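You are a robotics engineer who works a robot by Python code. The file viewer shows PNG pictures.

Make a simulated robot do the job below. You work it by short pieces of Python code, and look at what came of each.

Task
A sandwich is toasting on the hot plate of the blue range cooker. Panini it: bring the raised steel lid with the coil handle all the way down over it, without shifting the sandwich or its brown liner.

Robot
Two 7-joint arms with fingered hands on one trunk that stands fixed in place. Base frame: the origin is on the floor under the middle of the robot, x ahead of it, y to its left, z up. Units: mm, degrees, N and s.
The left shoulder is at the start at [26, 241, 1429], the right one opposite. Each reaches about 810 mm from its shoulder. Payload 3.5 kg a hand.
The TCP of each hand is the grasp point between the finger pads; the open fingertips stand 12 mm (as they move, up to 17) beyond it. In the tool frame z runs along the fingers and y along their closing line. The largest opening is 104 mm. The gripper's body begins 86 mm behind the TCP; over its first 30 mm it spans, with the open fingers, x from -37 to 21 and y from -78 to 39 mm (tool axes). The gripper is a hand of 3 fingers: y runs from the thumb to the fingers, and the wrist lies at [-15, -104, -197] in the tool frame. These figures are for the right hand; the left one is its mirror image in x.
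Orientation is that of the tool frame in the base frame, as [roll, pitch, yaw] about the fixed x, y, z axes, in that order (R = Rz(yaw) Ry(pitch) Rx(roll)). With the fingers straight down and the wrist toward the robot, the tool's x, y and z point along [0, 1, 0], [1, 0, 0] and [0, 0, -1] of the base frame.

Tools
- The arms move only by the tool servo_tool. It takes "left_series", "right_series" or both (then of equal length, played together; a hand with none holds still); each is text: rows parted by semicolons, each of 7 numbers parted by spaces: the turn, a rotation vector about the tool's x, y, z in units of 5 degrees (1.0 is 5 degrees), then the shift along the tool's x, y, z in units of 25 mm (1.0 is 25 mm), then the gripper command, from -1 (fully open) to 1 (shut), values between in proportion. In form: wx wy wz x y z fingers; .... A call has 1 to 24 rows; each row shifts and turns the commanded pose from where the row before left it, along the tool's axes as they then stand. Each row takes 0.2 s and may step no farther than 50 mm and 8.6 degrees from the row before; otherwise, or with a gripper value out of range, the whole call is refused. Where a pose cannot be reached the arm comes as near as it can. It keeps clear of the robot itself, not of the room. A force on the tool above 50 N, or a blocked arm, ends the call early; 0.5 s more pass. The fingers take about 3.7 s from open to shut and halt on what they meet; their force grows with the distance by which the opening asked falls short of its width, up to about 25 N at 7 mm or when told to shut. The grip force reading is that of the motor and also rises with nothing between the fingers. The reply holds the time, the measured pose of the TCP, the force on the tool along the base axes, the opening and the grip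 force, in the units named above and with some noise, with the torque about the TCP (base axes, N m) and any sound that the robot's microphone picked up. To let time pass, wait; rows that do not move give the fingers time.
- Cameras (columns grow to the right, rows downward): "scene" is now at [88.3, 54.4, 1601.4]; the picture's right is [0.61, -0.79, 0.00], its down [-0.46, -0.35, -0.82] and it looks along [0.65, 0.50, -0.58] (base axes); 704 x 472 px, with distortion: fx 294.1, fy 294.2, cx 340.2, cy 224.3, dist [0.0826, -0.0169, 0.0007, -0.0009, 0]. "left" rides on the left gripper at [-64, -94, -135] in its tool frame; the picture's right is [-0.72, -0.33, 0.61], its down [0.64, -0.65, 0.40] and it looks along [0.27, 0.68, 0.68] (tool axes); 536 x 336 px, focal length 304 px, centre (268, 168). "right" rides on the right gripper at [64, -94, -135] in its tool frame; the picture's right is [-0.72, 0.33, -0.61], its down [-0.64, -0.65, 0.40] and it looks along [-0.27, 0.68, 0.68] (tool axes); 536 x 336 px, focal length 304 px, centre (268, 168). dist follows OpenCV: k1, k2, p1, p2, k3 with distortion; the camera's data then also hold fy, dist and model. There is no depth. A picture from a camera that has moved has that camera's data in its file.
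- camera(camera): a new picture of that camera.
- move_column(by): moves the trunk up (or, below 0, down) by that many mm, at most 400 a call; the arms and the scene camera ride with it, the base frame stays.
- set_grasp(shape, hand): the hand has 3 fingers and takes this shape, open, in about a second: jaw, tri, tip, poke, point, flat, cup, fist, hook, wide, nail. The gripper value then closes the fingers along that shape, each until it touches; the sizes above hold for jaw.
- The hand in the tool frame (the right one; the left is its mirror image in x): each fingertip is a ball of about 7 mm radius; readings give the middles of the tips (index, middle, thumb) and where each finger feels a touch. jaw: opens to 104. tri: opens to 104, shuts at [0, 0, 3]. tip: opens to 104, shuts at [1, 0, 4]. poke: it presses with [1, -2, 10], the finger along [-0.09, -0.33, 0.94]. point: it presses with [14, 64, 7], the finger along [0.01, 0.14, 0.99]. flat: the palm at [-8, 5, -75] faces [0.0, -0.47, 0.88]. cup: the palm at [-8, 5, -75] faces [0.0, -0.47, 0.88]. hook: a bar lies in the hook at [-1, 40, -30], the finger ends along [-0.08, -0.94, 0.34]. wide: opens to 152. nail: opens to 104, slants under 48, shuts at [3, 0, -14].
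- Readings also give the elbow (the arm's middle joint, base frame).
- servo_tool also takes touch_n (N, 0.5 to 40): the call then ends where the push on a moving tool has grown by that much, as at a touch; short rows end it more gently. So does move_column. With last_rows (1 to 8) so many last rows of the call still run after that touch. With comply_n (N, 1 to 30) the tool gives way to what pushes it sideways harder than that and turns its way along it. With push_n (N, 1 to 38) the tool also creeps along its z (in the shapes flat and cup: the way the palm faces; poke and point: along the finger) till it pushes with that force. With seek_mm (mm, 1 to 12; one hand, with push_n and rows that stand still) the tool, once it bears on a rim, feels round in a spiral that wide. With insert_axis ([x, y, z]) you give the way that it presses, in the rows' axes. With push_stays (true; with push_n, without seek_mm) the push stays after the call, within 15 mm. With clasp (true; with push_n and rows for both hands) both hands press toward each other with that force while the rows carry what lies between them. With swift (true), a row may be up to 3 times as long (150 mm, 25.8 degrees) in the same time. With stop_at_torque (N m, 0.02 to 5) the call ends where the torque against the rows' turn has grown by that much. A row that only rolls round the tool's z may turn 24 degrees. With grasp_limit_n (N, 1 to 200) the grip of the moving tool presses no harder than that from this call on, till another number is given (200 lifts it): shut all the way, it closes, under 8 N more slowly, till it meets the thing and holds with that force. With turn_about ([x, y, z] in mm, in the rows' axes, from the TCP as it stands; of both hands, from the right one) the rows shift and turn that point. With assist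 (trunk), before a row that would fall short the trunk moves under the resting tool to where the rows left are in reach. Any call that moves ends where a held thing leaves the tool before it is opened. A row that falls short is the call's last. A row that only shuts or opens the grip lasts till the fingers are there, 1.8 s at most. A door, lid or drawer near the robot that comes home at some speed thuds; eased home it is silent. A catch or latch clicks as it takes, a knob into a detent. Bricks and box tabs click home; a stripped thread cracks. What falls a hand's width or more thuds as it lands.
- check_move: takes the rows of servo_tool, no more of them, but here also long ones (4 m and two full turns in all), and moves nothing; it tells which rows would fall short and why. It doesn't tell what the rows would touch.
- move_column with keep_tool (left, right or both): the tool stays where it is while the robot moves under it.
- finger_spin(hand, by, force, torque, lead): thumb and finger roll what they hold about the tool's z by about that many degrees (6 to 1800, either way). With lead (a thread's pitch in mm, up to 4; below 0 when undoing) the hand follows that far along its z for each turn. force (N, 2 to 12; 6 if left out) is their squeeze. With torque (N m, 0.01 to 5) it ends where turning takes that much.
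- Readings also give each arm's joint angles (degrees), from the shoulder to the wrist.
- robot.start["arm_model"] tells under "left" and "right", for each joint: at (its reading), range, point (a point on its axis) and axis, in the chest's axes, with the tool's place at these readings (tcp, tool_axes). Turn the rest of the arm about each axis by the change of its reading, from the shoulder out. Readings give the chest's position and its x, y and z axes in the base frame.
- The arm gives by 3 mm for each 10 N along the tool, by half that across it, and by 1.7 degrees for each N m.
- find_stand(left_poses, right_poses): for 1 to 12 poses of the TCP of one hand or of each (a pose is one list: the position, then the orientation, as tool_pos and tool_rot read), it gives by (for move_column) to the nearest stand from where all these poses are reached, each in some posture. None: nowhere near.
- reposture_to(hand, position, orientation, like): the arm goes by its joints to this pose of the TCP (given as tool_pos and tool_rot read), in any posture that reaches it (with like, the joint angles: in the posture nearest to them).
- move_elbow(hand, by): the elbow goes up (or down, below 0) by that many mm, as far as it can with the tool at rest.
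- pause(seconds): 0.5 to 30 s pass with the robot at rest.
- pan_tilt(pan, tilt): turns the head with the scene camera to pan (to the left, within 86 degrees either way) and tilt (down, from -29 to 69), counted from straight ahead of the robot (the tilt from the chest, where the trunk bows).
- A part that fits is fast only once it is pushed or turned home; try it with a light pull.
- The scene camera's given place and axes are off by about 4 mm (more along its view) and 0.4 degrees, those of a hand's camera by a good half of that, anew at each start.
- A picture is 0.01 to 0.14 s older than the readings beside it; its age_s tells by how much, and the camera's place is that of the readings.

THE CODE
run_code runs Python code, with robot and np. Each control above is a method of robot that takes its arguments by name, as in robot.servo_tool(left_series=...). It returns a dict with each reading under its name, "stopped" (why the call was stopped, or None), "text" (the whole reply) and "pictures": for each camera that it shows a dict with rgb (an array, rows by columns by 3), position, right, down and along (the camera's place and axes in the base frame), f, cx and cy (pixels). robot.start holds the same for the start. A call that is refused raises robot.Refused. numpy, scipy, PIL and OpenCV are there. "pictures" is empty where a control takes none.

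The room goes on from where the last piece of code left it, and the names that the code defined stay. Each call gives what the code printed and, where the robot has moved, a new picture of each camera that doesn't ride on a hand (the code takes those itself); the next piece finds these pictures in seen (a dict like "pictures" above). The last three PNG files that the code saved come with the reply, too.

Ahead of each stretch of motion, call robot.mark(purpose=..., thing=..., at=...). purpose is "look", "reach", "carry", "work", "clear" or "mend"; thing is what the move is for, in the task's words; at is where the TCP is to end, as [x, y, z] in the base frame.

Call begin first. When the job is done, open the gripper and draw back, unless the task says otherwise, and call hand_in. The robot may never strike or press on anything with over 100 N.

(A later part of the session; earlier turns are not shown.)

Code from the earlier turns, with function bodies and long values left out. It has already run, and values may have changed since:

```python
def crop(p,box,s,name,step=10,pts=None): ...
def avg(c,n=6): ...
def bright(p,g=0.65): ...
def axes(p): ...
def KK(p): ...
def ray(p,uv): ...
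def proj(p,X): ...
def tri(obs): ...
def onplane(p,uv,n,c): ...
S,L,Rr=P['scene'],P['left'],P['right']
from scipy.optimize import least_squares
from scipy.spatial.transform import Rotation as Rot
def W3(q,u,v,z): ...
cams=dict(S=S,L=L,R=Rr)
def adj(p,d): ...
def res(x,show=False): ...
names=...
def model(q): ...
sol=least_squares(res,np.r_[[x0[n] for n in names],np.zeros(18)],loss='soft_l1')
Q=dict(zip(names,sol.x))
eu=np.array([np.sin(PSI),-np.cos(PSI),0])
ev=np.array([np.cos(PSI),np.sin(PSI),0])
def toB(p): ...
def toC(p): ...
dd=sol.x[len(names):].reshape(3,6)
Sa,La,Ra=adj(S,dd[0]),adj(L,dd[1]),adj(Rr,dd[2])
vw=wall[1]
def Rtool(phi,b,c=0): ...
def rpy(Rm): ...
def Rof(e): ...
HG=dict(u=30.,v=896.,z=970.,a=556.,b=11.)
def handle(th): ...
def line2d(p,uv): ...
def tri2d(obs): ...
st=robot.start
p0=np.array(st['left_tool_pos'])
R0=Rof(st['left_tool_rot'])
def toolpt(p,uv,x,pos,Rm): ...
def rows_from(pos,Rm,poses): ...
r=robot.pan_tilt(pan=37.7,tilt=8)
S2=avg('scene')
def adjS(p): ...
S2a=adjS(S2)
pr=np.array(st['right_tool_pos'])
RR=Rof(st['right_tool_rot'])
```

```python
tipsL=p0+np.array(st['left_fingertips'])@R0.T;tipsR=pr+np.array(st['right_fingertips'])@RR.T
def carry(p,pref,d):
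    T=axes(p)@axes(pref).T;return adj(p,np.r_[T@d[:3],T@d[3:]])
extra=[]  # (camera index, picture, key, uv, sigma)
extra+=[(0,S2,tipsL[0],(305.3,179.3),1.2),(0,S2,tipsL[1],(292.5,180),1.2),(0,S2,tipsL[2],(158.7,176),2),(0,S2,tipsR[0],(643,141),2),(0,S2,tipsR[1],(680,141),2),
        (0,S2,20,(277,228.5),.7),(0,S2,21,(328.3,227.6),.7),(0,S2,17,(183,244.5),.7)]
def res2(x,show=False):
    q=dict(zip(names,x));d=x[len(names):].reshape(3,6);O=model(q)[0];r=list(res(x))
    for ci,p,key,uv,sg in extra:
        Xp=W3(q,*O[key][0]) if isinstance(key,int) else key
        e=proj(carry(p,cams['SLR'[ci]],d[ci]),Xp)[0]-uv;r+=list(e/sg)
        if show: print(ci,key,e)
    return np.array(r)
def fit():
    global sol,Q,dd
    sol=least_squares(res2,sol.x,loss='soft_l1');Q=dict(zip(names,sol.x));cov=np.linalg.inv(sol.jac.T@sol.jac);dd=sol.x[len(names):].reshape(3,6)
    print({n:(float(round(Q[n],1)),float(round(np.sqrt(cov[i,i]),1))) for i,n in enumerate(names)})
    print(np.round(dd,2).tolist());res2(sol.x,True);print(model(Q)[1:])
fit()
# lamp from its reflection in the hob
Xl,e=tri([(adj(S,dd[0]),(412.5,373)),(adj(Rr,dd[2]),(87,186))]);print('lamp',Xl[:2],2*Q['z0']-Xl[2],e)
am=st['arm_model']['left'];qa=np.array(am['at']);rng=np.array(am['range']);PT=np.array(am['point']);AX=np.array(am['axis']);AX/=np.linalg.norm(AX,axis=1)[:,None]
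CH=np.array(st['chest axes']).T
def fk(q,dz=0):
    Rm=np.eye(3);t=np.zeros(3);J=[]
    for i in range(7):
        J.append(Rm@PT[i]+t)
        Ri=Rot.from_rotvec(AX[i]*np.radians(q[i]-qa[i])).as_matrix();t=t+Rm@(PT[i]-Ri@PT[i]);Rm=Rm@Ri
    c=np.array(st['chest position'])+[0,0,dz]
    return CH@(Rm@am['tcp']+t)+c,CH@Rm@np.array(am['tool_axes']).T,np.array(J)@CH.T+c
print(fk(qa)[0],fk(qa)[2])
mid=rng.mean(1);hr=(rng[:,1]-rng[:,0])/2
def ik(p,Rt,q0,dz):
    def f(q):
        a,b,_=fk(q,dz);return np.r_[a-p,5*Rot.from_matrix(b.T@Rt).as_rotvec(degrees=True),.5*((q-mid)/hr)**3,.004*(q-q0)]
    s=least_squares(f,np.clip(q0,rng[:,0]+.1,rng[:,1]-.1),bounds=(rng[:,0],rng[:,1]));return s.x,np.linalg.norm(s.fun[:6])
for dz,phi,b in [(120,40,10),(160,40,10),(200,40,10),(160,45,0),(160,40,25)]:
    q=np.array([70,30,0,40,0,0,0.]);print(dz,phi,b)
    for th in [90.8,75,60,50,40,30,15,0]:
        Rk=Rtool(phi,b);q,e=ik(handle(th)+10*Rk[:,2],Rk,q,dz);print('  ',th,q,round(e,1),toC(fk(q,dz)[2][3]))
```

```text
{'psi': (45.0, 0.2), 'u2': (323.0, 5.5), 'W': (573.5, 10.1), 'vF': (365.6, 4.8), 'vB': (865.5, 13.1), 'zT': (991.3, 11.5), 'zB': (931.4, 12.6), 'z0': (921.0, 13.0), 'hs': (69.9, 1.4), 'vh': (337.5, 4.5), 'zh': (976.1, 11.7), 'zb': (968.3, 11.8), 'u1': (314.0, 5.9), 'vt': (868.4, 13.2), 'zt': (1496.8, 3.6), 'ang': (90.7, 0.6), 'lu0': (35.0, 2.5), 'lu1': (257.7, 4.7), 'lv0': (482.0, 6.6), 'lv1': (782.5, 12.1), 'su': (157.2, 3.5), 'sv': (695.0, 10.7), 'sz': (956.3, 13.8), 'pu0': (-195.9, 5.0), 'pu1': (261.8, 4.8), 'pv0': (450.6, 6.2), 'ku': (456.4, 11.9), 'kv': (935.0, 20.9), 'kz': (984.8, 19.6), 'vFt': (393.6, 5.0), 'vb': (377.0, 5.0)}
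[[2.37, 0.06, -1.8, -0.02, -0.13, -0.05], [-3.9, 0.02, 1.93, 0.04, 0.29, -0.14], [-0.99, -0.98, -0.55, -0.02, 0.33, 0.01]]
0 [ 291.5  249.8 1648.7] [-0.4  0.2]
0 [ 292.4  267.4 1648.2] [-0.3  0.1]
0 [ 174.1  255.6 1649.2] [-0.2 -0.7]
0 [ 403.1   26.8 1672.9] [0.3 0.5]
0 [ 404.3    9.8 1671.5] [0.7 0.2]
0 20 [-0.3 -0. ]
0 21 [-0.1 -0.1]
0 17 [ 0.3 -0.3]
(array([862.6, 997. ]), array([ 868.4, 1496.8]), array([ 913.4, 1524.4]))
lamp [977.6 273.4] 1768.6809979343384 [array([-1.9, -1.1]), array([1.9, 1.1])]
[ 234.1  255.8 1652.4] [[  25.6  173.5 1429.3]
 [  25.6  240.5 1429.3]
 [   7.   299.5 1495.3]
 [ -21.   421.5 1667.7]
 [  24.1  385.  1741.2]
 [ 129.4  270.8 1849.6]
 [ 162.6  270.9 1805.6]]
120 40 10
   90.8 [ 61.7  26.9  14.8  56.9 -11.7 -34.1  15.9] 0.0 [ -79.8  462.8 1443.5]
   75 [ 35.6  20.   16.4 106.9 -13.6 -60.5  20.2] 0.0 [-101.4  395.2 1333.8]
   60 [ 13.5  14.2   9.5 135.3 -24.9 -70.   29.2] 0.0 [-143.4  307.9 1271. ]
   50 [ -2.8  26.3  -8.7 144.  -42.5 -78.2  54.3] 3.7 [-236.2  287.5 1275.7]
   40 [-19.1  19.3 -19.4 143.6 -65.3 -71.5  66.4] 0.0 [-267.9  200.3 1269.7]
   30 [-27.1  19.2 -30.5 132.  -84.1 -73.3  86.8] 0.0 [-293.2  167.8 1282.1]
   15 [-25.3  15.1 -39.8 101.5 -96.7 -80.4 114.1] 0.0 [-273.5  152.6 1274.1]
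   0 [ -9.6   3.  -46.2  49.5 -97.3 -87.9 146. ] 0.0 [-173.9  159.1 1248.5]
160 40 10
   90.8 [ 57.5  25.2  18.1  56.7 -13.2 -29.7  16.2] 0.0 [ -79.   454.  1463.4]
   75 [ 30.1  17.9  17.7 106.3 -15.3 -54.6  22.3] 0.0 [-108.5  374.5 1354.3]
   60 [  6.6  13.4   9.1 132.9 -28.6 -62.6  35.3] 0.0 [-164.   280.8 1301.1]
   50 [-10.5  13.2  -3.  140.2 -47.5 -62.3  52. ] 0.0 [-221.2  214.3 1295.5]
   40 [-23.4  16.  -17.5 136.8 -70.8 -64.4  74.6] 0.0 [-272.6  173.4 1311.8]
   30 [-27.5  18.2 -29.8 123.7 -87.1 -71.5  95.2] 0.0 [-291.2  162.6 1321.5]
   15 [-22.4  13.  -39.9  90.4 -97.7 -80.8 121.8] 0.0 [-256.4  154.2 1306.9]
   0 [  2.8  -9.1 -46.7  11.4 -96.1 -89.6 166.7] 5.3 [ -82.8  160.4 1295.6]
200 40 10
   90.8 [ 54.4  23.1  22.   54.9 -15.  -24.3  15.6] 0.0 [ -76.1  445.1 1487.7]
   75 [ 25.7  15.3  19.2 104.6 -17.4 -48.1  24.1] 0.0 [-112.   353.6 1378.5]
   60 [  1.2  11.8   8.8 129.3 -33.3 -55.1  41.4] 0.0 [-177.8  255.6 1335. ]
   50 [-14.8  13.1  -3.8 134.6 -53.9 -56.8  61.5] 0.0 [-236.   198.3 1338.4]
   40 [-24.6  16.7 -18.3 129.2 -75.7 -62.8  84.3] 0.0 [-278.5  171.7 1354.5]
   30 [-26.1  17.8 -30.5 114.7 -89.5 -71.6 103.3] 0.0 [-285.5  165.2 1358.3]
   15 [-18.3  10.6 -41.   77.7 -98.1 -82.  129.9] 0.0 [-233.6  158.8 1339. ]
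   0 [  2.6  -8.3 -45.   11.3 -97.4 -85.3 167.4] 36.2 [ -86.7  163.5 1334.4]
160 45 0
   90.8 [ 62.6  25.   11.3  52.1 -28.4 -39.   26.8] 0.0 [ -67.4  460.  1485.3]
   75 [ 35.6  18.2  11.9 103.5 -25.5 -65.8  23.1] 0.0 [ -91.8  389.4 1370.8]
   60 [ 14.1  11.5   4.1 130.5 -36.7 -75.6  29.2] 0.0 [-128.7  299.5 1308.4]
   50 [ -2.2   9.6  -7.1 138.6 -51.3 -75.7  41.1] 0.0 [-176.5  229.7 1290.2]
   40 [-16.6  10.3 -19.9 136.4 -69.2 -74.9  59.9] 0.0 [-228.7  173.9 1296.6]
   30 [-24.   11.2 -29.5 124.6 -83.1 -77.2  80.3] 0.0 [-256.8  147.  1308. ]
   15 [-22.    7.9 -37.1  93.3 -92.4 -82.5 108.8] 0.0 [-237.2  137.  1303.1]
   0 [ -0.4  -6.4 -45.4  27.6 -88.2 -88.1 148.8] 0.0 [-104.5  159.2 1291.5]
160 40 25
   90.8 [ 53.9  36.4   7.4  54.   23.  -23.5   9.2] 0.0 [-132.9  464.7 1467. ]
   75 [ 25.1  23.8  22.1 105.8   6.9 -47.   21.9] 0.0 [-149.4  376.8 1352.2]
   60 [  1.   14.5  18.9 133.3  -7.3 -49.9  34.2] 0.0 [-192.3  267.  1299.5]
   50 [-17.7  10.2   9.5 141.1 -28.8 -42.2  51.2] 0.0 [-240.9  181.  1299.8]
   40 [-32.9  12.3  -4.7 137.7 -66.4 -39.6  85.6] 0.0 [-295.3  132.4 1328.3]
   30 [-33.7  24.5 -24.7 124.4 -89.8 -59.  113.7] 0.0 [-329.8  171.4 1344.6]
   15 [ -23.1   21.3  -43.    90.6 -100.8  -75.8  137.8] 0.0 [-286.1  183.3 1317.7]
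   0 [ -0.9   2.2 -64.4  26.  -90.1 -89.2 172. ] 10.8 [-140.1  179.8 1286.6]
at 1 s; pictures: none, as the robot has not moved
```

```python
def sethinge():
    O,B,T,H=model(Q);a=np.radians(Q['ang'])
    Rz=np.array([[np.cos(a),np.sin(a)],[-np.sin(a),np.cos(a)]])
    Hc=np.array([Q['vh'],Q['zh']]);h=np.linalg.solve(np.eye(2)-Rz,H-Rz@Hc)
    HG.update(u=Q['u1']-Q['W']/2,v=h[0],z=h[1],a=h[0]-Hc[0],b=Hc[1]-h[1]);print({k:round(float(v),1) for k,v in HG.items()})
sethinge()
Rg=Rtool(45,8);pre=handle(Q['ang'])-85*Rg[:,2]
N=20
def ss(x): x=np.clip(x,0,1);return x*x*(3-2*x)
c0=toC(p0);c3=toC(pre);c1=np.array([-10,470,1585.]);c2=np.array([5,680,1585.])
wv=Rot.from_matrix(R0.T@Rg).as_rotvec()
path=[];q=qa.copy()
def ikn(p,Rt,q0,dz):
    def f(q):
        a,b,_=fk(q,dz);return np.r_[a-p,5*Rot.from_matrix(b.T@Rt).as_rotvec(degrees=True),.03*(q-q0)]
    s=least_squares(f,np.clip(q0,rng[:,0]+.1,rng[:,1]-.1),bounds=(rng[:,0],rng[:,1]));return s.x,np.linalg.norm(s.fun[:6])
def hood(c): return np.hypot(max(0,400-c[1]),max(0,1770-c[2]))
for i in range(1,N+1):
    t=i/N;s=ss(t)
    c=(1-s)**3*c0+3*s*(1-s)**2*c1+3*s*s*(1-s)*c2+s**3*c3
    Rk=R0@Rot.from_rotvec(wv*ss(t/0.57)).as_matrix();p=toB(c)
    path.append((p,Rk,-1+min(1,t*1.3)))
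    q,e=ikn(p,Rk,q,0)
    print(i,c,'wrist',toC(p+Rk@[15,-104,-197]),'clear',[round(hood(toC(p+Rk@np.array(k)))) for k in ([15,-104,-197],[0,40,-75],[-64,-94,-135])],'elbow',toC(fk(q)[2][3]),q)
rows=rows_from(p0,R0,path)
A=np.array([[float(x) for x in r_.split()] for r_ in rows.split(';')]);print((np.linalg.norm(A[:,:3],axis=1)*5).max(),(np.linalg.norm(A[:,3:6],axis=1)*25).max())
print(robot.check_move(left_series=rows)['text'])
```

```text
{'u': 27.2, 'v': 896.5, 'z': 965.6, 'a': 559.0, 'b': 10.5}
1 [ -15.9  348.8 1650.3] wrist [-101.3  281.6 1845.3] clear [118, 50, 165] elbow [-316.1  283.  1665.5] [ 17.5 138.8  45.8  96.5 135.5 -96.2  38.4]
2 [ -15.5  356.7 1646.3] wrist [-102.9  278.  1836.1] clear [122, 50, 164] elbow [-322.   281.9 1661.8] [ 19.  138.1  44.8  99.3 132.6 -94.3  40.7]
3 [ -14.9  369.6 1640.3] wrist [-103.9  274.  1821.3] clear [126, 51, 160] elbow [-330.1  280.6 1656.2] [ 21.  137.   43.2 103.6 128.1 -91.5  44.4]
4 [ -13.9  387.4 1633. ] wrist [-103.2  271.5 1801.6] clear [128, 55, 154] elbow [-338.4  279.9 1649.7] [ 23.3 135.8  41.1 108.8 122.  -88.3  49.5]
5 [ -12.6  410.  1625.1] wrist [ -99.7  272.6 1778. ] clear [127, 61, 147] elbow [-345.3  280.2 1643.5] [ 25.2 134.7  38.3 114.5 114.4 -85.   55.9]
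6 [ -11.   437.2 1617.1] wrist [ -92.8  279.2 1752. ] clear [122, 68, 139] elbow [-349.1  282.6 1639. ] [ 26.2 133.8  34.9 120.  105.2 -82.   63.5]
7 [  -9.1  468.6 1609.7] wrist [ -83.   292.6 1725.5] clear [116, 75, 131] elbow [-348.7  287.9 1636.8] [ 25.7 133.2  31.1 124.6  94.7 -79.8  71.7]
8 [  -6.9  503.6 1603.1] wrist [ -71.4  313.3 1700.5] clear [111, 83, 127] elbow [-343.7  297.5 1636.8] [ 23.5 132.7  27.2 127.4  83.5 -78.4  80. ]
9 [  -4.5  541.5 1597.6] wrist [ -59.4  341.  1679. ] clear [108, 90, 129] elbow [-334.8  311.2 1637.1] [ 19.6 132.1  23.6 128.   72.5 -77.6  87. ]
10 [  -2.   581.3 1593.2] wrist [ -49.   374.4 1662.9] clear [110, 95, 138] elbow [-323.9  327.5 1636.2] [ 14.8 131.3  20.6 125.9  63.  -76.3  91.8]
11 [   0.7  621.9 1589.9] wrist [ -42.   412.1 1653.4] clear [117, 99, 145] elbow [-313.   344.  1633.1] [  9.7 130.3  18.6 121.3  56.3 -73.5  93.6]
12 [   3.3  662.2 1587.6] wrist [ -39.   452.2 1650.5] clear [119, 102, 148] elbow [-302.3  358.9 1629.3] [  4.7 129.5  17.7 114.7  52.8 -68.6  92.4]
13 [   5.8  701.  1586.1] wrist [ -36.4  491.  1649. ] clear [121, 103, 150] elbow [-289.3  372.4 1626.7] [ -0.7 129.4  17.7 107.2  50.8 -63.3  91.1]
14 [   8.2  737.4 1585.2] wrist [ -34.1  527.4 1648.1] clear [122, 104, 150] elbow [-274.1  384.5 1625. ] [ -6.3 130.   18.3  99.2  50.1 -57.8  89.8]
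15 [  10.3  770.2 1584.6] wrist [ -32.   560.2 1647.5] clear [122, 105, 151] elbow [-257.5  395.5 1623.3] [-11.8 131.   19.3  91.2  50.4 -52.6  88.3]
16 [  12.   798.6 1584.3] wrist [ -30.2  588.6 1647.2] clear [123, 105, 151] elbow [-240.7  405.3 1621.1] [-17.  132.3  20.3  83.5  51.7 -47.9  86.5]
17 [  13.5  821.8 1584.1] wrist [ -28.8  611.8 1647.1] clear [123, 105, 152] elbow [-224.9  413.6 1618.1] [-21.7 133.7  21.3  76.5  53.7 -43.8  84.5]
18 [  14.5  839.2 1584. ] wrist [ -27.7  629.2 1647. ] clear [123, 105, 152] elbow [-211.7  420.1 1614.9] [-25.4 134.8  22.1  70.6  55.9 -40.7  82.4]
19 [  15.2  850.1 1584. ] wrist [ -27.1  640.1 1646.9] clear [123, 105, 152] elbow [-202.8  424.3 1612.2] [-27.9 135.6  22.7  66.7  57.7 -38.7  80.7]
20 [  15.4  853.9 1583.9] wrist [ -26.9  643.9 1646.9] clear [123, 105, 152] elbow [-199.5  425.8 1611.1] [-28.8 135.9  22.9  65.2  58.5 -38.   80. ]
7.9802167107165705 40.82332888496478
every row is in reach
left fingertips at the last pose, as now bent (base frame): [[650.0, 618.0, 1624.0], [641.0, 632.0, 1622.0], [587.0, 564.0, 1541.0]]
at 1 s; pictures: scene
```

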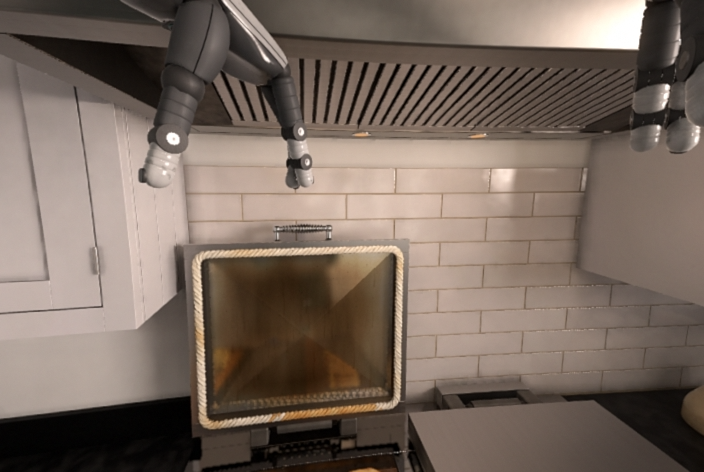

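```python
HP=[[15,-104,-197],[0,40,-75],[-64,-94,-135],[0,66,8],[0,-66,8]]
def sim(qs,qe,dz,show=True):
    ps=fk(qs,dz)[0];pe=fk(qe,dz)[0];mn=np.full(6,1e9);dev=0
    for t in np.linspace(0,1,11):
        p,Rk,J=fk(qs+(qe-qs)*t,dz);d=(pe-ps)/np.linalg.norm(pe-ps);k=np.clip((p-ps)@d,0,np.linalg.norm(pe-ps));off=np.linalg.norm(p-ps-k*d)
        cl=[round(hood(toC(p+Rk@np.array(k)))) for k in HP]+[round(hood(toC(J[3])))];mn=np.minimum(mn,cl);dev=max(dev,off)
        if show: print('  ',round(t,1),toC(p),'off',round(off),'wr',toC(J[5]),'el',toC(J[3]),cl)
    return mn,dev
qn=np.array([70,30,10,65,-15,-50,15.])
qe,e=ik(pre,Rg,qn,0);print(qe,e);print(sim(qa,qe,0))
for c in [(0,600,1520),(0,700,1500),(10,760,1450)]:
    qe,e=ik(toB(c),Rg,qn,0);print(c,qe,e);print(sim(qa,qe,0))
q=qa.copy()
for dz in range(10,141,10): q,e=ikn(p0,R0,q,dz)
print('raised',q,toC(fk(q,140)[2][3]));qs140=q
qe,e=ik(pre,Rg,qn,140);print(qe,e);print(sim(q,qe,140))
```

```text
[ 83.7  27.5   6.8  65.2 -11.9 -66.4   8.4] 0.00021094168978037653
   0.0 [ -15.2  346.4 1652.4] off 0 wr [ -99.9  283.1 1849.6] el [-312.8  283.3 1667.7] [117, 49, 165, 126, 161, 155]
   0.1 [ -65.5  426.2 1689.6] off 72 wr [-187.5  327.7 1849.3] el [-351.7  307.2 1623.4] [72, 0, 105, 70, 108, 173]
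   0.2 [-126.4  505.8 1706.2] off 141 wr [-263.5  376.4 1826.7] el [-374.9  334.1 1573.4] [23, 0, 41, 41, 100, 207]
   0.3 [-184.8  583.6 1698.1] off 199 wr [-319.7  429.1 1787.4] el [-380.8  363.6 1522.1] [0, 0, 0, 42, 114, 251]
   0.4 [-227.7  657.8 1668.1] off 237 wr [-350.2  484.5 1738.8] el [-369.2  394.5 1474.4] [31, 26, 36, 69, 146, 296]
   0.5 [-245.2  725.6 1624.9] off 253 wr [-351.9  539.8 1689.3] el [-341.1  424.7 1434.3] [81, 72, 79, 112, 188, 336]
   0.6 [-233.6  783.6 1580.4] off 245 wr [-325.   590.7 1647.3] el [-299.   452.  1405.4] [123, 117, 120, 158, 232, 365]
   0.7 [-194.6  828.4 1546.3] off 212 wr [-272.5  631.8 1619.3] el [-246.   473.5 1389.9] [151, 149, 153, 193, 266, 380]
   0.8 [-134.5  857.  1532.3] off 159 wr [-200.2  657.7 1609.6] el [-186.3  486.5 1388.5] [160, 160, 170, 205, 282, 381]
   0.9 [ -61.7  866.5 1544.2] off 88 wr [-115.6  662.9 1619.5] el [-124.   488.5 1400.6] [150, 146, 170, 190, 273, 369]
   1.0 [  15.4  853.9 1583.9] off 0 wr [ -26.9  643.4 1646.7] el [ -63.3  477.9 1423.8] [123, 105, 152, 145, 238, 346]
(array([  0.,   0.,   0.,  41., 100., 155.]), np.float64(253.34159335371012))
(0, 600, 1520) [  63.8   -0.3   15.5  135.   -33.7 -104.5  -15.4] 0.0023722824591885018
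   0.0 [ -15.2  346.4 1652.4] off 0 wr [ -99.9  283.1 1849.6] el [-312.8  283.3 1667.7] [117, 49, 165, 126, 161, 155]
   0.1 [ -68.9  428.9 1645.7] off 66 wr [-164.6  332.9 1823.6] el [-351.  321. 1615.] [67, 44, 103, 121, 144, 174]
   0.2 [-111.9  502.3 1624.6] off 115 wr [-210.5  378.8 1782.9] el [-369.8  357.9 1553.6] [21, 62, 65, 134, 172, 220]
   0.3 [-138.8  564.9 1594.8] off 144 wr [-234.6  418.7 1734.3] el [-367.4  392.5 1489.2] [36, 91, 96, 156, 209, 281]
   0.4 [-147.2  615.2 1563. ] off 153 wr [-237.   450.5 1684.9] el [-343.7  422.7 1427.5] [85, 123, 143, 182, 246, 342]
   0.5 [-138.2  651.6 1535.5] off 148 wr [-220.1  471.9 1640.6] el [-300.6  446.2 1373.7] [129, 151, 184, 204, 278, 396]
   0.6 [-115.6  672.7 1516.5] off 137 wr [-188.6  481.2 1606.1] el [-241.7  460.7 1332. ] [164, 170, 215, 219, 301, 438]
   0.7 [ -84.9  677.6 1507.8] off 116 wr [-148.7  477.1 1583.8] el [-171.9  463.8 1305.1] [186, 180, 232, 224, 312, 465]
   0.8 [ -52.4  666.2 1508.1] off 85 wr [-107.1  459.5 1573.9] el [ -97.1  453.8 1294.2] [196, 181, 236, 221, 314, 476]
   0.9 [ -23.   639.6 1513.8] off 46 wr [ -70.   429.6 1574.7] el [ -23.6  429.6 1298.6] [195, 175, 229, 214, 309, 471]
   1.0 [   0.  600. 1520.] off 0 wr [ -42.4  389.5 1582.8] el [  42.5  391.1 1316. ] [187, 169, 216, 209, 302, 454]
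(array([ 21.,  44.,  65., 121., 144., 155.]), np.float64(153.4933437456581))
(0, 700, 1500) [ 56.4  16.1  17.2 118.3 -16.3 -91.6   1.9] 0.0010415693692517785
   0.0 [ -15.2  346.4 1652.4] off 0 wr [ -99.9  283.1 1849.6] el [-312.8  283.3 1667.7] [117, 49, 165, 126, 161, 155]
   0.1 [ -59.5  424.1 1653.6] off 57 wr [-160.7  331.5 1830.4] el [-347.   317.1 1621.9] [68, 36, 105, 113, 138, 170]
   0.2 [ -99.2  496.1 1641.3] off 102 wr [-207.5  378.  1797.4] el [-366.6  350.2 1568.8] [22, 45, 53, 116, 156, 207]
   0.3 [-129.1  560.7 1617.9] off 133 wr [-237.2  421.2 1755.3] el [-370.1  381.4 1512.1] [15, 67, 65, 133, 186, 259]
   0.4 [-145.4  616.6 1587.7] off 149 wr [-248.4  459.3 1708.9] el [-357.   409.6 1455.6] [61, 97, 107, 157, 221, 314]
   0.5 [-146.6  662.2 1555.7] off 149 wr [-241.4  490.5 1663.2] el [-328.1  433.3 1403.3] [107, 130, 149, 185, 257, 367]
   0.6 [-133.2  696.3 1526.8] off 135 wr [-218.2  513.  1622.8] el [-285.2  450.8 1358.2] [147, 159, 187, 211, 289, 412]
   0.7 [-107.5  717.8 1505.1] off 109 wr [-182.   525.1 1591. ] el [-231.1  460.6 1323. ] [179, 182, 216, 230, 313, 447]
   0.8 [ -73.6  725.8 1493.1] off 78 wr [-137.3  525.6 1570. ] el [-169.2  461.4 1299.4] [200, 194, 234, 239, 327, 471]
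   0.9 [ -36.1  719.8 1491.8] off 42 wr [ -89.1  513.7 1560.8] el [-103.6  451.9 1288.1] [209, 197, 240, 239, 329, 482]
   1.0 [   0.  700. 1500.] off 0 wr [ -42.3  489.5 1562.8] el [ -38.5  431.6 1288.9] [207, 189, 236, 229, 322, 481]
(array([ 15.,  36.,  53., 113., 138., 155.]), np.float64(148.69936249063372))
(10, 760, 1450) [ 48.5  22.6  16.  107.5 -11.1 -77.5  12.3] 0.0005476990934407729
   0.0 [ -15.2  346.4 1652.4] off 0 wr [ -99.9  283.1 1849.6] el [-312.8  283.3 1667.7] [117, 49, 165, 126, 161, 155]
   0.1 [ -52.1  425.9 1658. ] off 57 wr [-157.7  335.2 1833.1] el [-344.1  316.9 1624.9] [64, 31, 101, 108, 134, 167]
   0.2 [ -88.1  501.5 1649.6] off 104 wr [-203.7  386.1 1802.4] el [-363.1  349.1 1575.2] [14, 37, 42, 107, 149, 201]
   0.3 [-118.1  571.  1628.1] off 138 wr [-234.6  434.  1761.1] el [-368.4  379.  1521.4] [9, 58, 52, 122, 176, 249]
   0.4 [-137.6  632.5 1596.5] off 157 wr [-248.6  477.4 1713.5] el [-359.6  405.5 1466.7] [57, 89, 94, 148, 212, 303]
   0.5 [-143.5  684.2 1559.2] off 161 wr [-244.9  514.4 1663.8] el [-337.1  427.5 1414.1] [106, 127, 139, 182, 253, 356]
   0.6 [-134.8  724.9 1521.2] off 149 wr [-224.6  543.4 1616.3] el [-302.   443.8 1366.3] [154, 166, 184, 217, 293, 404]
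   0.7 [-112.   753.4 1487.6] off 125 wr [-189.5  562.6 1574.9] el [-256.1  453.2 1325.9] [195, 200, 224, 248, 329, 444]
   0.8 [ -77.7  769.  1462.8] off 89 wr [-143.   570.5 1542.6] el [-202.1  454.9 1294.6] [227, 225, 256, 271, 355, 475]
   0.9 [ -35.5  771.3 1449.7] off 47 wr [ -89.1  566.3 1521.6] el [-143.   448.  1273.7] [248, 239, 277, 282, 371, 496]
   1.0 [  10.  760. 1450.] off 0 wr [ -32.3  549.5 1512.8] el [ -82.   432.  1263.6] [257, 239, 286, 279, 372, 506]
(array([  9.,  31.,  42., 107., 134., 155.]), np.float64(160.56303459164243))
raised [ 23.8 123.6  39.  129.7 128.1 -84.3  53.6] [-357.9  323.6 1745.4]
[ 57.3  27.8  13.   81.1  -8.9 -60.3  15. ] 0.0002154539096376116
   0.0 [ -16.1  346.1 1651.7] off 0 wr [-100.9  282.8 1848.7] el [-357.9  323.6 1745.4] [117, 50, 166, 126, 162, 80]
   0.1 [ -11.4  408.2 1699.1] off 55 wr [-140.1  321.6 1860.2] el [-370.3  349.8 1703.4] [78, 0, 119, 61, 103, 83]
   0.2 [ -22.5  474.5 1740.2] off 106 wr [-176.6  364.7 1859.5] el [-372.5  375.1 1659.7] [35, 0, 67, 6, 68, 113]
   0.3 [ -45.   543.6 1767.2] off 146 wr [-206.3  410.9 1847.1] el [-364.4  399.  1616.3] [0, 0, 10, 0, 50, 154]
   0.4 [ -71.4  613.3 1775.1] off 173 wr [-225.4  458.8 1824.8] el [-346.1  420.6 1575.1] [0, 0, 0, 0, 47, 195]
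   0.5 [ -93.7  680.  1763.1] off 182 wr [-230.7  506.1 1794.9] el [-318.5  439.2 1537.6] [0, 0, 0, 0, 60, 232]
   0.6 [-104.6  740.  1734.3] off 174 wr [-220.3  550.4 1760.7] el [-282.7  453.9 1505.4] [9, 0, 7, 0, 89, 265]
   0.7 [ -99.5  789.7 1694.5] off 149 wr [-193.4  589.1 1725.7] el [-240.   463.9 1479.6] [44, 3, 43, 32, 128, 290]
   0.8 [ -76.8  826.1 1651.4] off 110 wr [-150.8  619.2 1693.2] el [-192.2  468.3 1461. ] [77, 44, 82, 76, 171, 309]
   0.9 [ -37.5  847.7 1612.3] off 59 wr [ -94.2  638.1 1666.1] el [-141.3  466.5 1450. ] [104, 79, 120, 116, 210, 320]
   1.0 [  15.4  853.9 1583.9] off 0 wr [ -26.9  643.4 1646.7] el [ -89.3  458.  1446.4] [123, 105, 152, 145, 238, 324]
(array([ 0.,  0.,  0.,  0., 47., 80.]), np.float64(182.47334636559515))
at 1 s; pictures: none, as the robot has not moved
```

```python
pp=path[1::2]
for tail in [[(20,750,1500),(20,750,1300),(20,650,1100),(27,340,1100)],[(20,700,1500),(20,650,1400),(20,600,1250),(27,450,1100),(27,340,980)],[(20,854,1400),(20,800,1200)]]:
    r=robot.check_move(left_series=rows_from(p0,R0,pp+[(toB(c),Rg,0) for c in tail]));print({k:v for k,v in r.items() if k!='pictures'})
# option A: rows part of the way, then joints
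q=qa.copy();qs=[]
for p,Rk,g in path: q,e=ikn(p,Rk,q,0);qs.append(q)
for like in [qn,np.array([90,55,-25,65,20,-60,10.]),np.array([100,65,-50,65,50,-60,20.])]:
    qe,e=ikn(pre,Rg,like,0);print('end',qe,toC(fk(qe)[2][3]))
    for k in [7,9,11]: print(k,sim(qs[k],qe,0,False))
# option B: joints straight to a low pose
for c in [(0,660,1370),(0,600,1370),(0,600,1300),(-60,620,1350),(0,560,1350),(0,700,1300)]:
    qe,e=ik(toB(c),Rg,np.array([20,20,10,125,-15,-60,25.]),0);print(c,qe,round(e,1),sim(qa,qe,0,False))
```

```text
{'stopped': None, 'text': 'left hand would fall short: row 13, 14 (row 13: joint 1, 2, 7 at its end (1 is at the shoulder); short by 72.0 mm and 0.0 degrees; the last pose is in reach with the trunk moved by 100.0 mm; with assist the robot looks for a place from which the rows are in reach)\nleft fingertips at the last pose, as now bent (base frame): [[295.0, 247.0, 1139.0], [285.0, 261.0, 1138.0], [232.0, 193.0, 1057.0]]', 'left hand would fall short': 'row 13, 14 (row 13: joint 1, 2, 7 at its end (1 is at the shoulder); short by 72.0 mm and 0.0 degrees; the last pose is in reach with the trunk moved by 100.0 mm; with assist the robot looks for a place from which the rows are in reach)', 'left fingertips at the last pose, as now bent (base frame)': [[295.0, 247.0, 1139.0], [285.0, 261.0, 1138.0], [232.0, 193.0, 1057.0]]}
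{'stopped': None, 'text': 'left hand would fall short: row 14, 15 (row 14: joint 1, 2, 6 at its end (1 is at the shoulder); short by 142.0 mm and 0.0 degrees; another posture of the arm reaches the last pose; with assist the robot looks for a place from which the rows are in reach)\nleft fingertips at the last pose, as now bent (base frame): [[295.0, 247.0, 1019.0], [285.0, 261.0, 1018.0], [232.0, 193.0, 937.0]]', 'left hand would fall short': 'row 14, 15 (row 14: joint 1, 2, 6 at its end (1 is at the shoulder); short by 142.0 mm and 0.0 degrees; another posture of the arm reaches the last pose; with assist the robot looks for a place from which the rows are in reach)', 'left fingertips at the last pose, as now bent (base frame)': [[295.0, 247.0, 1019.0], [285.0, 261.0, 1018.0], [232.0, 193.0, 937.0]]}
{'stopped': None, 'text': 'every row is in reach\nleft fingertips at the last pose, as now bent (base frame): [[615.0, 577.0, 1239.0], [605.0, 591.0, 1237.0], [552.0, 523.0, 1156.0]]', 'every row is in reach': '', 'left fingertips at the last pose, as now bent (base frame)': [[615.0, 577.0, 1239.0], [605.0, 591.0, 1237.0], [552.0, 523.0, 1156.0]]}
end [ 83.7  27.4   6.9  65.2 -11.9 -66.4   8.4] [ -63.1  477.8 1423.9]
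7 (array([ 41.,   0.,  37.,   5., 109., 168.]), np.float64(245.26899418234558))
9 (array([ 68.,  11.,  65.,  32., 136., 152.]), np.float64(242.83398722142306))
11 (array([ 90.,  40.,  96.,  66., 170., 147.]), np.float64(252.1932788785723))
end [ 87.3  45.3 -25.6  65.2   9.1 -66.9  29.6] [-140.   490.7 1441.1]
7 (array([ 44.,  24.,  53.,  59., 149., 168.]), np.float64(192.05235370168657))
9 (array([ 79.,  49.,  87.,  83., 177., 152.]), np.float64(198.8650314473622))
11 (array([101.,  70., 113., 103., 199., 147.]), np.float64(222.42323743707468))
end [ 99.3  54.4 -54.6  65.2  22.5 -63.4  43.3] [-181.3  486.5 1473.7]
7 (array([ 50.,  44.,  63.,  88., 169., 168.]), np.float64(174.1624323349489))
9 (array([ 88.,  70.,  98., 109., 197., 152.]), np.float64(190.0965144774241))
11 (array([107.,  84., 123., 122., 216., 147.]), np.float64(222.6655738962966))
(0, 660, 1370) [ 24.6  19.   15.8 133.3 -14.5 -82.7  20.3] 0.0 (array([  3.,  49.,  58., 126., 151., 155.]), np.float64(124.85112867146444))
(0, 600, 1370) [ 19.6  34.6   4.1 144.  -14.4 -97.   38.6] 5.4 (array([  7.,  49.,  70., 126., 158., 155.]), np.float64(127.33149782202169))
(0, 600, 1300) [  5.2  14.1  11.3 143.2 -23.9 -75.8  29.5] 0.0 (array([ 12.,  49.,  73., 126., 160., 155.]), np.float64(136.09674532750202))
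(-60, 620, 1350) [  7.4  28.5  25.3 144.   -4.2 -83.5  29.5] 7.4 (array([ 10.,  49.,  71., 126., 157., 155.]), np.float64(88.33554680224817))
(0, 560, 1350) [ 132.5   68.  -139.7  144.    15.4 -106.5  116.3] 36.8 (array([  6.,  49.,  56., 126., 159., 155.]), np.float64(204.61823625017848))
(0, 700, 1300) [ 14.8  20.9  16.5 123.1 -15.3 -65.9  30. ] 0.0 (array([  0.,  49.,  46., 126., 147., 155.]), np.float64(143.69524322882418))
at 1 s; pictures: scene
```

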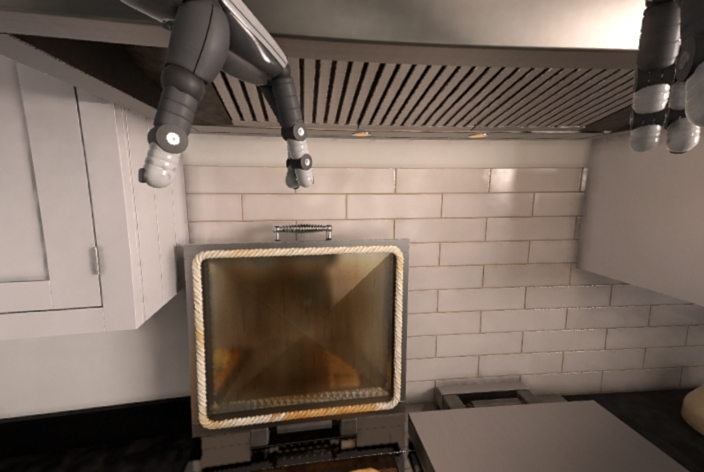

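```python
def box(c,lo,hi): return np.linalg.norm(np.maximum(0,np.maximum(np.array(lo)-c,c-np.array(hi))))
def evalj(qs_,qe,dz=0):
    ps=fk(qs_,dz)[0];pe=fk(qe,dz)[0];d=(pe-ps)/np.linalg.norm(pe-ps);Ln=0;pl=ps;dev=0;zmin=1e9;hw=hh=cab=lid=1e9
    for t in np.linspace(0,1,13):
        p,Rk,J=fk(qs_+(qe-qs_)*t,dz);k=np.clip((p-ps)@d,0,np.linalg.norm(pe-ps));dev=max(dev,np.linalg.norm(p-ps-k*d));Ln+=np.linalg.norm(p-pl);pl=p;zmin=min(zmin,p[2])
        C=[toC(p+Rk@np.array(k)) for k in HP]
        hw=min(hw,hood(C[0]));hh=min(hh,*[hood(c) for c in C[1:]])
        cab=min(cab,*[box(c,[-2000,740,1340],[-300,1000,2200]) for c in C]);lid=min(lid,*[box(c,[-262,855,900],[316,940,1540]) for c in C])
    return dict(len=round(Ln),dev=round(dev),sink=round(min(ps[2],pe[2])-zmin),hw=round(hw),hh=round(hh),cab=round(cab),lid=round(lid))
def rowsM(cM,RM,N=12):
    wv=Rot.from_matrix(R0.T@RM).as_rotvec()
    return [(p0+(toB(cM)-p0)*ss(i/N),R0@Rot.from_rotvec(wv*ss(i/N)).as_matrix(),-1+i/N) for i in range(1,N+1)]
out=[]
Es={}
for cE in [(15,720,1580),(15,780,1584),(15,720,1520),(15,720,1445),(15,760,1445),(15,680,1480)]:
    for j,like in enumerate([np.array([60,25,10,115,-15,-80,5.]),np.array([65,50,-15,115,10,-80,20.])]):
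        Es[cE,j]=ikn(toB(cE),Rg,like,0)[0]
for cM in [(-10,500,1580),(-10,520,1540),(0,560,1570),(0,600,1580),(-10,480,1520),(0,560,1520)]:
    for fr in [0.6,0.8,1.0]:
        RM=R0@Rot.from_rotvec(wv*fr).as_matrix();q=qa.copy()
        for p,Rk,g in rowsM(cM,RM,6): q,e=ikn(p,Rk,q,0)
        if e>1: continue
        for (cE,j),qe in Es.items():
            m=evalj(q,qe);tot=np.linalg.norm(toB(cM)-p0)+m['len']+np.linalg.norm(pre-toB(cE))
            if m['hw']>95 and m['hh']>70 and m['dev']<185 and m['sink']<42: out.append((round(tot),cM,fr,cE,j,m,q,qe))
out.sort(key=lambda a:a[0])
for o in out[:25]: print(*o)
```

```text
642 (-10, 520, 1540) 0.6 (15, 720, 1520) 1 {'len': 287, 'dev': 83, 'sink': 1, 'hw': 109, 'hh': 125, 'cab': 228, 'lid': 84} [ 22.5 119.7  23.8 130.6  81.9 -78.7  70.9] [ 59.2  46.6  -7.8 110.8   3.7 -92.9  35.3]
650 (-10, 520, 1540) 0.6 (15, 680, 1480) 1 {'len': 241, 'dev': 69, 'sink': 0, 'hw': 114, 'hh': 140, 'cab': 257, 'lid': 120} [ 22.5 119.7  23.8 130.6  81.9 -78.7  70.9] [ 48.6  45.8  -4.1 123.    0.8 -97.8  38.3]
650 (-10, 480, 1520) 0.6 (15, 720, 1520) 1 {'len': 314, 'dev': 80, 'sink': 0, 'hw': 124, 'hh': 121, 'cab': 239, 'lid': 85} [ 25.6 121.1  25.2 139.   84.8 -81.2  78.3] [ 59.2  46.6  -7.8 110.8   3.7 -92.9  35.3]
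653 (0, 560, 1520) 0.6 (15, 720, 1520) 1 {'len': 253, 'dev': 80, 'sink': 7, 'hw': 124, 'hh': 147, 'cab': 229, 'lid': 81} [ 16.9 117.1  21.  127.9  74.4 -74.8  70.4] [ 59.2  46.6  -7.8 110.8   3.7 -92.9  35.3]
654 (-10, 520, 1540) 0.8 (15, 720, 1520) 1 {'len': 299, 'dev': 91, 'sink': 0, 'hw': 131, 'hh': 115, 'cab': 223, 'lid': 85} [ 21.6 123.7  22.8 138.4  71.1 -82.1  88.1] [ 59.2  46.6  -7.8 110.8   3.7 -92.9  35.3]
654 (-10, 480, 1520) 0.6 (15, 680, 1480) 1 {'len': 264, 'dev': 67, 'sink': 0, 'hw': 138, 'hh': 143, 'cab': 267, 'lid': 123} [ 25.6 121.1  25.2 139.   84.8 -81.2  78.3] [ 48.6  45.8  -4.1 123.    0.8 -97.8  38.3]
658 (-10, 520, 1540) 0.8 (15, 680, 1480) 1 {'len': 249, 'dev': 76, 'sink': 0, 'hw': 143, 'hh': 132, 'cab': 248, 'lid': 122} [ 21.6 123.7  22.8 138.4  71.1 -82.1  88.1] [ 48.6  45.8  -4.1 123.    0.8 -97.8  38.3]
659 (0, 560, 1520) 0.6 (15, 680, 1480) 1 {'len': 205, 'dev': 66, 'sink': 0, 'hw': 124, 'hh': 162, 'cab': 258, 'lid': 116} [ 16.9 117.1  21.  127.9  74.4 -74.8  70.4] [ 48.6  45.8  -4.1 123.    0.8 -97.8  38.3]
661 (-10, 520, 1540) 0.6 (15, 720, 1580) 1 {'len': 320, 'dev': 99, 'sink': 0, 'hw': 103, 'hh': 109, 'cab': 206, 'lid': 99} [ 22.5 119.7  23.8 130.6  81.9 -78.7  70.9] [ 73.4  44.7 -12.6 103.3   4.8 -95.9  30.4]
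664 (0, 560, 1520) 0.8 (15, 720, 1520) 1 {'len': 264, 'dev': 87, 'sink': 2, 'hw': 150, 'hh': 139, 'cab': 223, 'lid': 83} [ 15.2 120.1  20.  135.6  61.9 -79.7  88.2] [ 59.2  46.6  -7.8 110.8   3.7 -92.9  35.3]
665 (-10, 480, 1520) 0.6 (15, 720, 1580) 1 {'len': 343, 'dev': 91, 'sink': 0, 'hw': 114, 'hh': 104, 'cab': 217, 'lid': 110} [ 25.6 121.1  25.2 139.   84.8 -81.2  78.3] [ 73.4  44.7 -12.6 103.3   4.8 -95.9  30.4]
666 (-10, 500, 1580) 0.8 (15, 720, 1520) 1 {'len': 348, 'dev': 109, 'sink': 0, 'hw': 100, 'hh': 82, 'cab': 206, 'lid': 85} [ 23.9 129.9  26.8 133.1  80.2 -80.8  84.4] [ 59.2  46.6  -7.8 110.8   3.7 -92.9  35.3]
667 (0, 560, 1520) 0.8 (15, 680, 1480) 1 {'len': 213, 'dev': 72, 'sink': 0, 'hw': 157, 'hh': 155, 'cab': 248, 'lid': 120} [ 15.2 120.1  20.  135.6  61.9 -79.7  88.2] [ 48.6  45.8  -4.1 123.    0.8 -97.8  38.3]
673 (-10, 500, 1580) 0.8 (15, 680, 1480) 1 {'len': 301, 'dev': 92, 'sink': 0, 'hw': 113, 'hh': 97, 'cab': 234, 'lid': 120} [ 23.9 129.9  26.8 133.1  80.2 -80.8  84.4] [ 48.6  45.8  -4.1 123.    0.8 -97.8  38.3]
673 (-10, 520, 1540) 0.8 (15, 720, 1580) 1 {'len': 332, 'dev': 107, 'sink': 0, 'hw': 120, 'hh': 99, 'cab': 198, 'lid': 107} [ 21.6 123.7  22.8 138.4  71.1 -82.1  88.1] [ 73.4  44.7 -12.6 103.3   4.8 -95.9  30.4]
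677 (-10, 520, 1540) 1.0 (15, 720, 1520) 1 {'len': 322, 'dev': 105, 'sink': 0, 'hw': 145, 'hh': 110, 'cab': 202, 'lid': 85} [ 16.6 130.5  23.4 144.   62.5 -88.5 106.5] [ 59.2  46.6  -7.8 110.8   3.7 -92.9  35.3]
677 (-10, 520, 1540) 1.0 (15, 680, 1480) 1 {'len': 268, 'dev': 87, 'sink': 0, 'hw': 163, 'hh': 128, 'cab': 230, 'lid': 122} [ 16.6 130.5  23.4 144.   62.5 -88.5 106.5] [ 48.6  45.8  -4.1 123.    0.8 -97.8  38.3]
679 (0, 560, 1520) 0.6 (15, 720, 1580) 1 {'len': 293, 'dev': 99, 'sink': 0, 'hw': 122, 'hh': 109, 'cab': 208, 'lid': 90} [ 16.9 117.1  21.  127.9  74.4 -74.8  70.4] [ 73.4  44.7 -12.6 103.3   4.8 -95.9  30.4]
681 (-10, 520, 1540) 0.6 (15, 720, 1445) 1 {'len': 281, 'dev': 72, 'sink': 0, 'hw': 113, 'hh': 137, 'cab': 251, 'lid': 83} [ 22.5 119.7  23.8 130.6  81.9 -78.7  70.9] [ 41.7  45.1  -1.1 116.8  -0.9 -86.8  39.5]
681 (-10, 480, 1520) 0.6 (15, 780, 1584) 1 {'len': 419, 'dev': 109, 'sink': 0, 'hw': 101, 'hh': 85, 'cab': 184, 'lid': 82} [ 25.6 121.1  25.2 139.   84.8 -81.2  78.3] [ 77.   43.9 -13.9  88.4   4.7 -83.8  28. ]
683 (0, 560, 1570) 0.8 (15, 720, 1520) 1 {'len': 305, 'dev': 107, 'sink': 2, 'hw': 105, 'hh': 103, 'cab': 204, 'lid': 80} [ 16.5 125.8  23.3 127.4  70.3 -76.5  82. ] [ 59.2  46.6  -7.8 110.8   3.7 -92.9  35.3]
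683 (0, 560, 1520) 0.6 (15, 720, 1445) 1 {'len': 238, 'dev': 66, 'sink': 0, 'hw': 124, 'hh': 160, 'cab': 251, 'lid': 82} [ 16.9 117.1  21.  127.9  74.4 -74.8  70.4] [ 41.7  45.1  -1.1 116.8  -0.9 -86.8  39.5]
684 (-10, 520, 1540) 0.6 (15, 680, 1480) 0 {'len': 275, 'dev': 90, 'sink': 0, 'hw': 113, 'hh': 122, 'cab': 249, 'lid': 115} [ 22.5 119.7  23.8 130.6  81.9 -78.7  70.9] [ 51.1  17.7  12.7 123.  -16.7 -93.6   8.3]
685 (-10, 500, 1580) 1.0 (15, 720, 1520) 1 {'len': 367, 'dev': 120, 'sink': 0, 'hw': 116, 'hh': 76, 'cab': 191, 'lid': 85} [ 21.3 135.9  26.7 139.3  71.7 -85.7 101.9] [ 59.2  46.6  -7.8 110.8   3.7 -92.9  35.3]
686 (0, 560, 1520) 0.6 (15, 780, 1584) 1 {'len': 360, 'dev': 112, 'sink': 0, 'hw': 116, 'hh': 105, 'cab': 180, 'lid': 61} [ 16.9 117.1  21.  127.9  74.4 -74.8  70.4] [ 77.   43.9 -13.9  88.4   4.7 -83.8  28. ]
at 1 s; pictures: none, as the robot has not moved
```

```python
LOG=[]
def show(r):
    global last
    last=r;LOG.append({k:v for k,v in r.items() if k!='pictures'})
    print('\n'.join(l for l in r['text'].split('\n') if not l.startswith('right_') and not l.startswith('chest axes')))
    print('stopped',r['stopped'],'C pos',toC(r['left_tool_pos']),'C force',toC(r['left_contact_force']),'C elbow',toC(r['left_elbow']))
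RM=R0@Rot.from_rotvec(wv*0.65).as_matrix();cM=(0,535,1530)
rows=rows_from(p0,R0,rowsM(cM,RM,10))
c=robot.check_move(left_series=rows);print(c['text'])
if 'every row is in reach' in c['text']:
    robot.mark(purpose="reach",thing="coil handle of the raised steel lid",at=list(handle(Q['ang'])))
    show(robot.servo_tool(left_series=rows))
    qnow=np.array(last['left_joint angles'])
    for cE in [(15,710,1520),(15,720,1545)]:
        for like in [np.array([60,25,10,115,-15,-80,5.]),np.array([62,38,0,115,0,-85,18.]),np.array([65,50,-15,115,10,-80,20.])]:
            qe,e=ikn(toB(cE),Rg,like,0);print(cE,qe,toC(fk(qe)[2][3]),evalj(qnow,qe))
```

```text
every row is in reach
left fingertips at the last pose, as now bent (base frame): [[429.0, 395.0, 1556.0], [422.0, 411.0, 1556.0], [335.0, 356.0, 1499.0]]
t: 3.9
left_tool_pos: [380.0, 378.3, 1529.0]
left_tool_rot: [149.8, 0.0, 116.2]
left_contact_force: [0.1, -0.5, -0.5]
left_moment: [-0.02, 0.01, -0.03]
left_grip_width: 48.8
left_grip_force: 0.1
left_shape: jaw
left_fingertips: [[-6.5, 29.0, 2.9], [11.3, 30.7, 2.7], [-0.9, -32.2, 2.9]]
left_joint angles: [20.6, 123.5, 19.4, 131.9, 76.3, -73.9, 77.5]
left_elbow: [-5.1, 488.9, 1601.8]
left joints allow a turn about the tool's z of: [210.0, -110.0]
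trunk travel left (down, up): [-523.0, 231.0]
chest position: [5.6, 0.0, 1429.6]
head pan, tilt: [37.7, 8.0]
stopped None C pos [   1.4  536.2 1529. ] C force [ 0.4 -0.3 -0.5] C elbow [-349.2  342.2 1601.8]
(15, 710, 1520) [ 60.   20.3  11.6 113.  -15.2 -92.    7.4] [ -49.1  446.5 1308.7] {'len': 317, 'dev': 107, 'sink': 0, 'hw': 122, 'hh': 103, 'cab': 222, 'lid': 92}
(15, 710, 1520) [ 58.1  35.4   1.2 113.   -4.5 -94.8  23.4] [-118.8  468.9 1320. ] {'len': 282, 'dev': 89, 'sink': 0, 'hw': 123, 'hh': 120, 'cab': 231, 'lid': 92}
(15, 710, 1520) [ 58.9  46.6  -7.7 113.    3.6 -94.9  35.5] [-168.3  477.8 1341.9] {'len': 268, 'dev': 83, 'sink': 1, 'hw': 123, 'hh': 131, 'cab': 234, 'lid': 93}
(15, 720, 1545) [ 65.3  21.2  10.5 107.9 -15.  -91.9   6.7] [ -45.9  455.5 1333.7] {'len': 343, 'dev': 115, 'sink': 0, 'hw': 117, 'hh': 92, 'cab': 205, 'lid': 91}
(15, 720, 1545) [ 63.9  35.6  -0.6 107.9  -3.9 -94.4  22. ] [-112.1  475.9 1343.1] {'len': 306, 'dev': 97, 'sink': 0, 'hw': 119, 'hh': 110, 'cab': 216, 'lid': 90}
(15, 720, 1545) [ 65.2  46.1  -9.9 107.9   4.4 -94.4  33.4] [-159.1  483.6 1362.1] {'len': 292, 'dev': 91, 'sink': 0, 'hw': 120, 'hh': 122, 'cab': 220, 'lid': 90}
at 4 s; pictures: scene
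```

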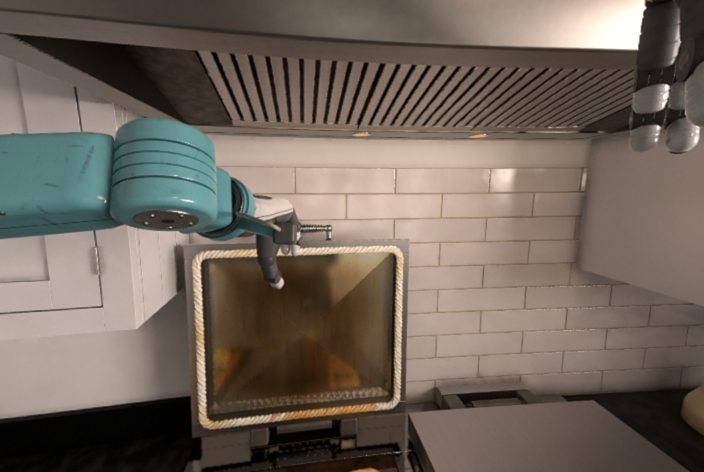

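```python
L1=avg('left',4)
cE=(15,720,1545)
qe,e=ikn(toB(cE),Rg,np.array([62,38,0,115,0,-85,18.]),0)
robot.mark(purpose="reach",thing="coil handle of the raised steel lid",at=list(handle(Q['ang'])))
show(robot.reposture_to(hand='left',position=list(toB(cE)),orientation=list(rpy(Rg)),like=list(qe)))
L2=avg('left',4)
O=model(Q)[0];MP=np.array([W3(Q,*o[0]) for o in O])
crop(bright(L1),(0,0,536,336),2,'a.png',step=40,pts=proj(carry(L1,L,dd[1]),MP))
crop(bright(L2),(0,0,536,336),2,'b.png',step=40,pts=proj(carry(L2,L,dd[1]),MP))
```

```text
t: 5.5
left_tool_pos: [518.8, 498.2, 1545.2]
left_tool_rot: [134.9, 5.6, 129.1]
left_contact_force: [0.0, 0.5, -1.0]
left_moment: [0.0, -0.01, 0.0]
left_grip_width: 51.9
left_grip_force: 0.0
left_shape: jaw
left_fingertips: [[-6.4, 32.9, 4.2], [11.0, 33.6, 4.1], [-0.4, -33.4, 2.8]]
left_joint angles: [-11.2, 120.4, 27.1, 107.9, 41.3, -67.8, 90.3]
left_elbow: [87.5, 494.2, 1582.6]
trunk travel left (down, up): [-523.0, 231.0]
chest position: [5.4, 0.0, 1429.8]
head pan, tilt: [37.7, 8.0]
stopped None C pos [  14.9  719.1 1545.2] C force [-0.4  0.4 -1. ] C elbow [-287.4  411.4 1582.6]
at 6 s; pictures: scene, a.png, b.png
```

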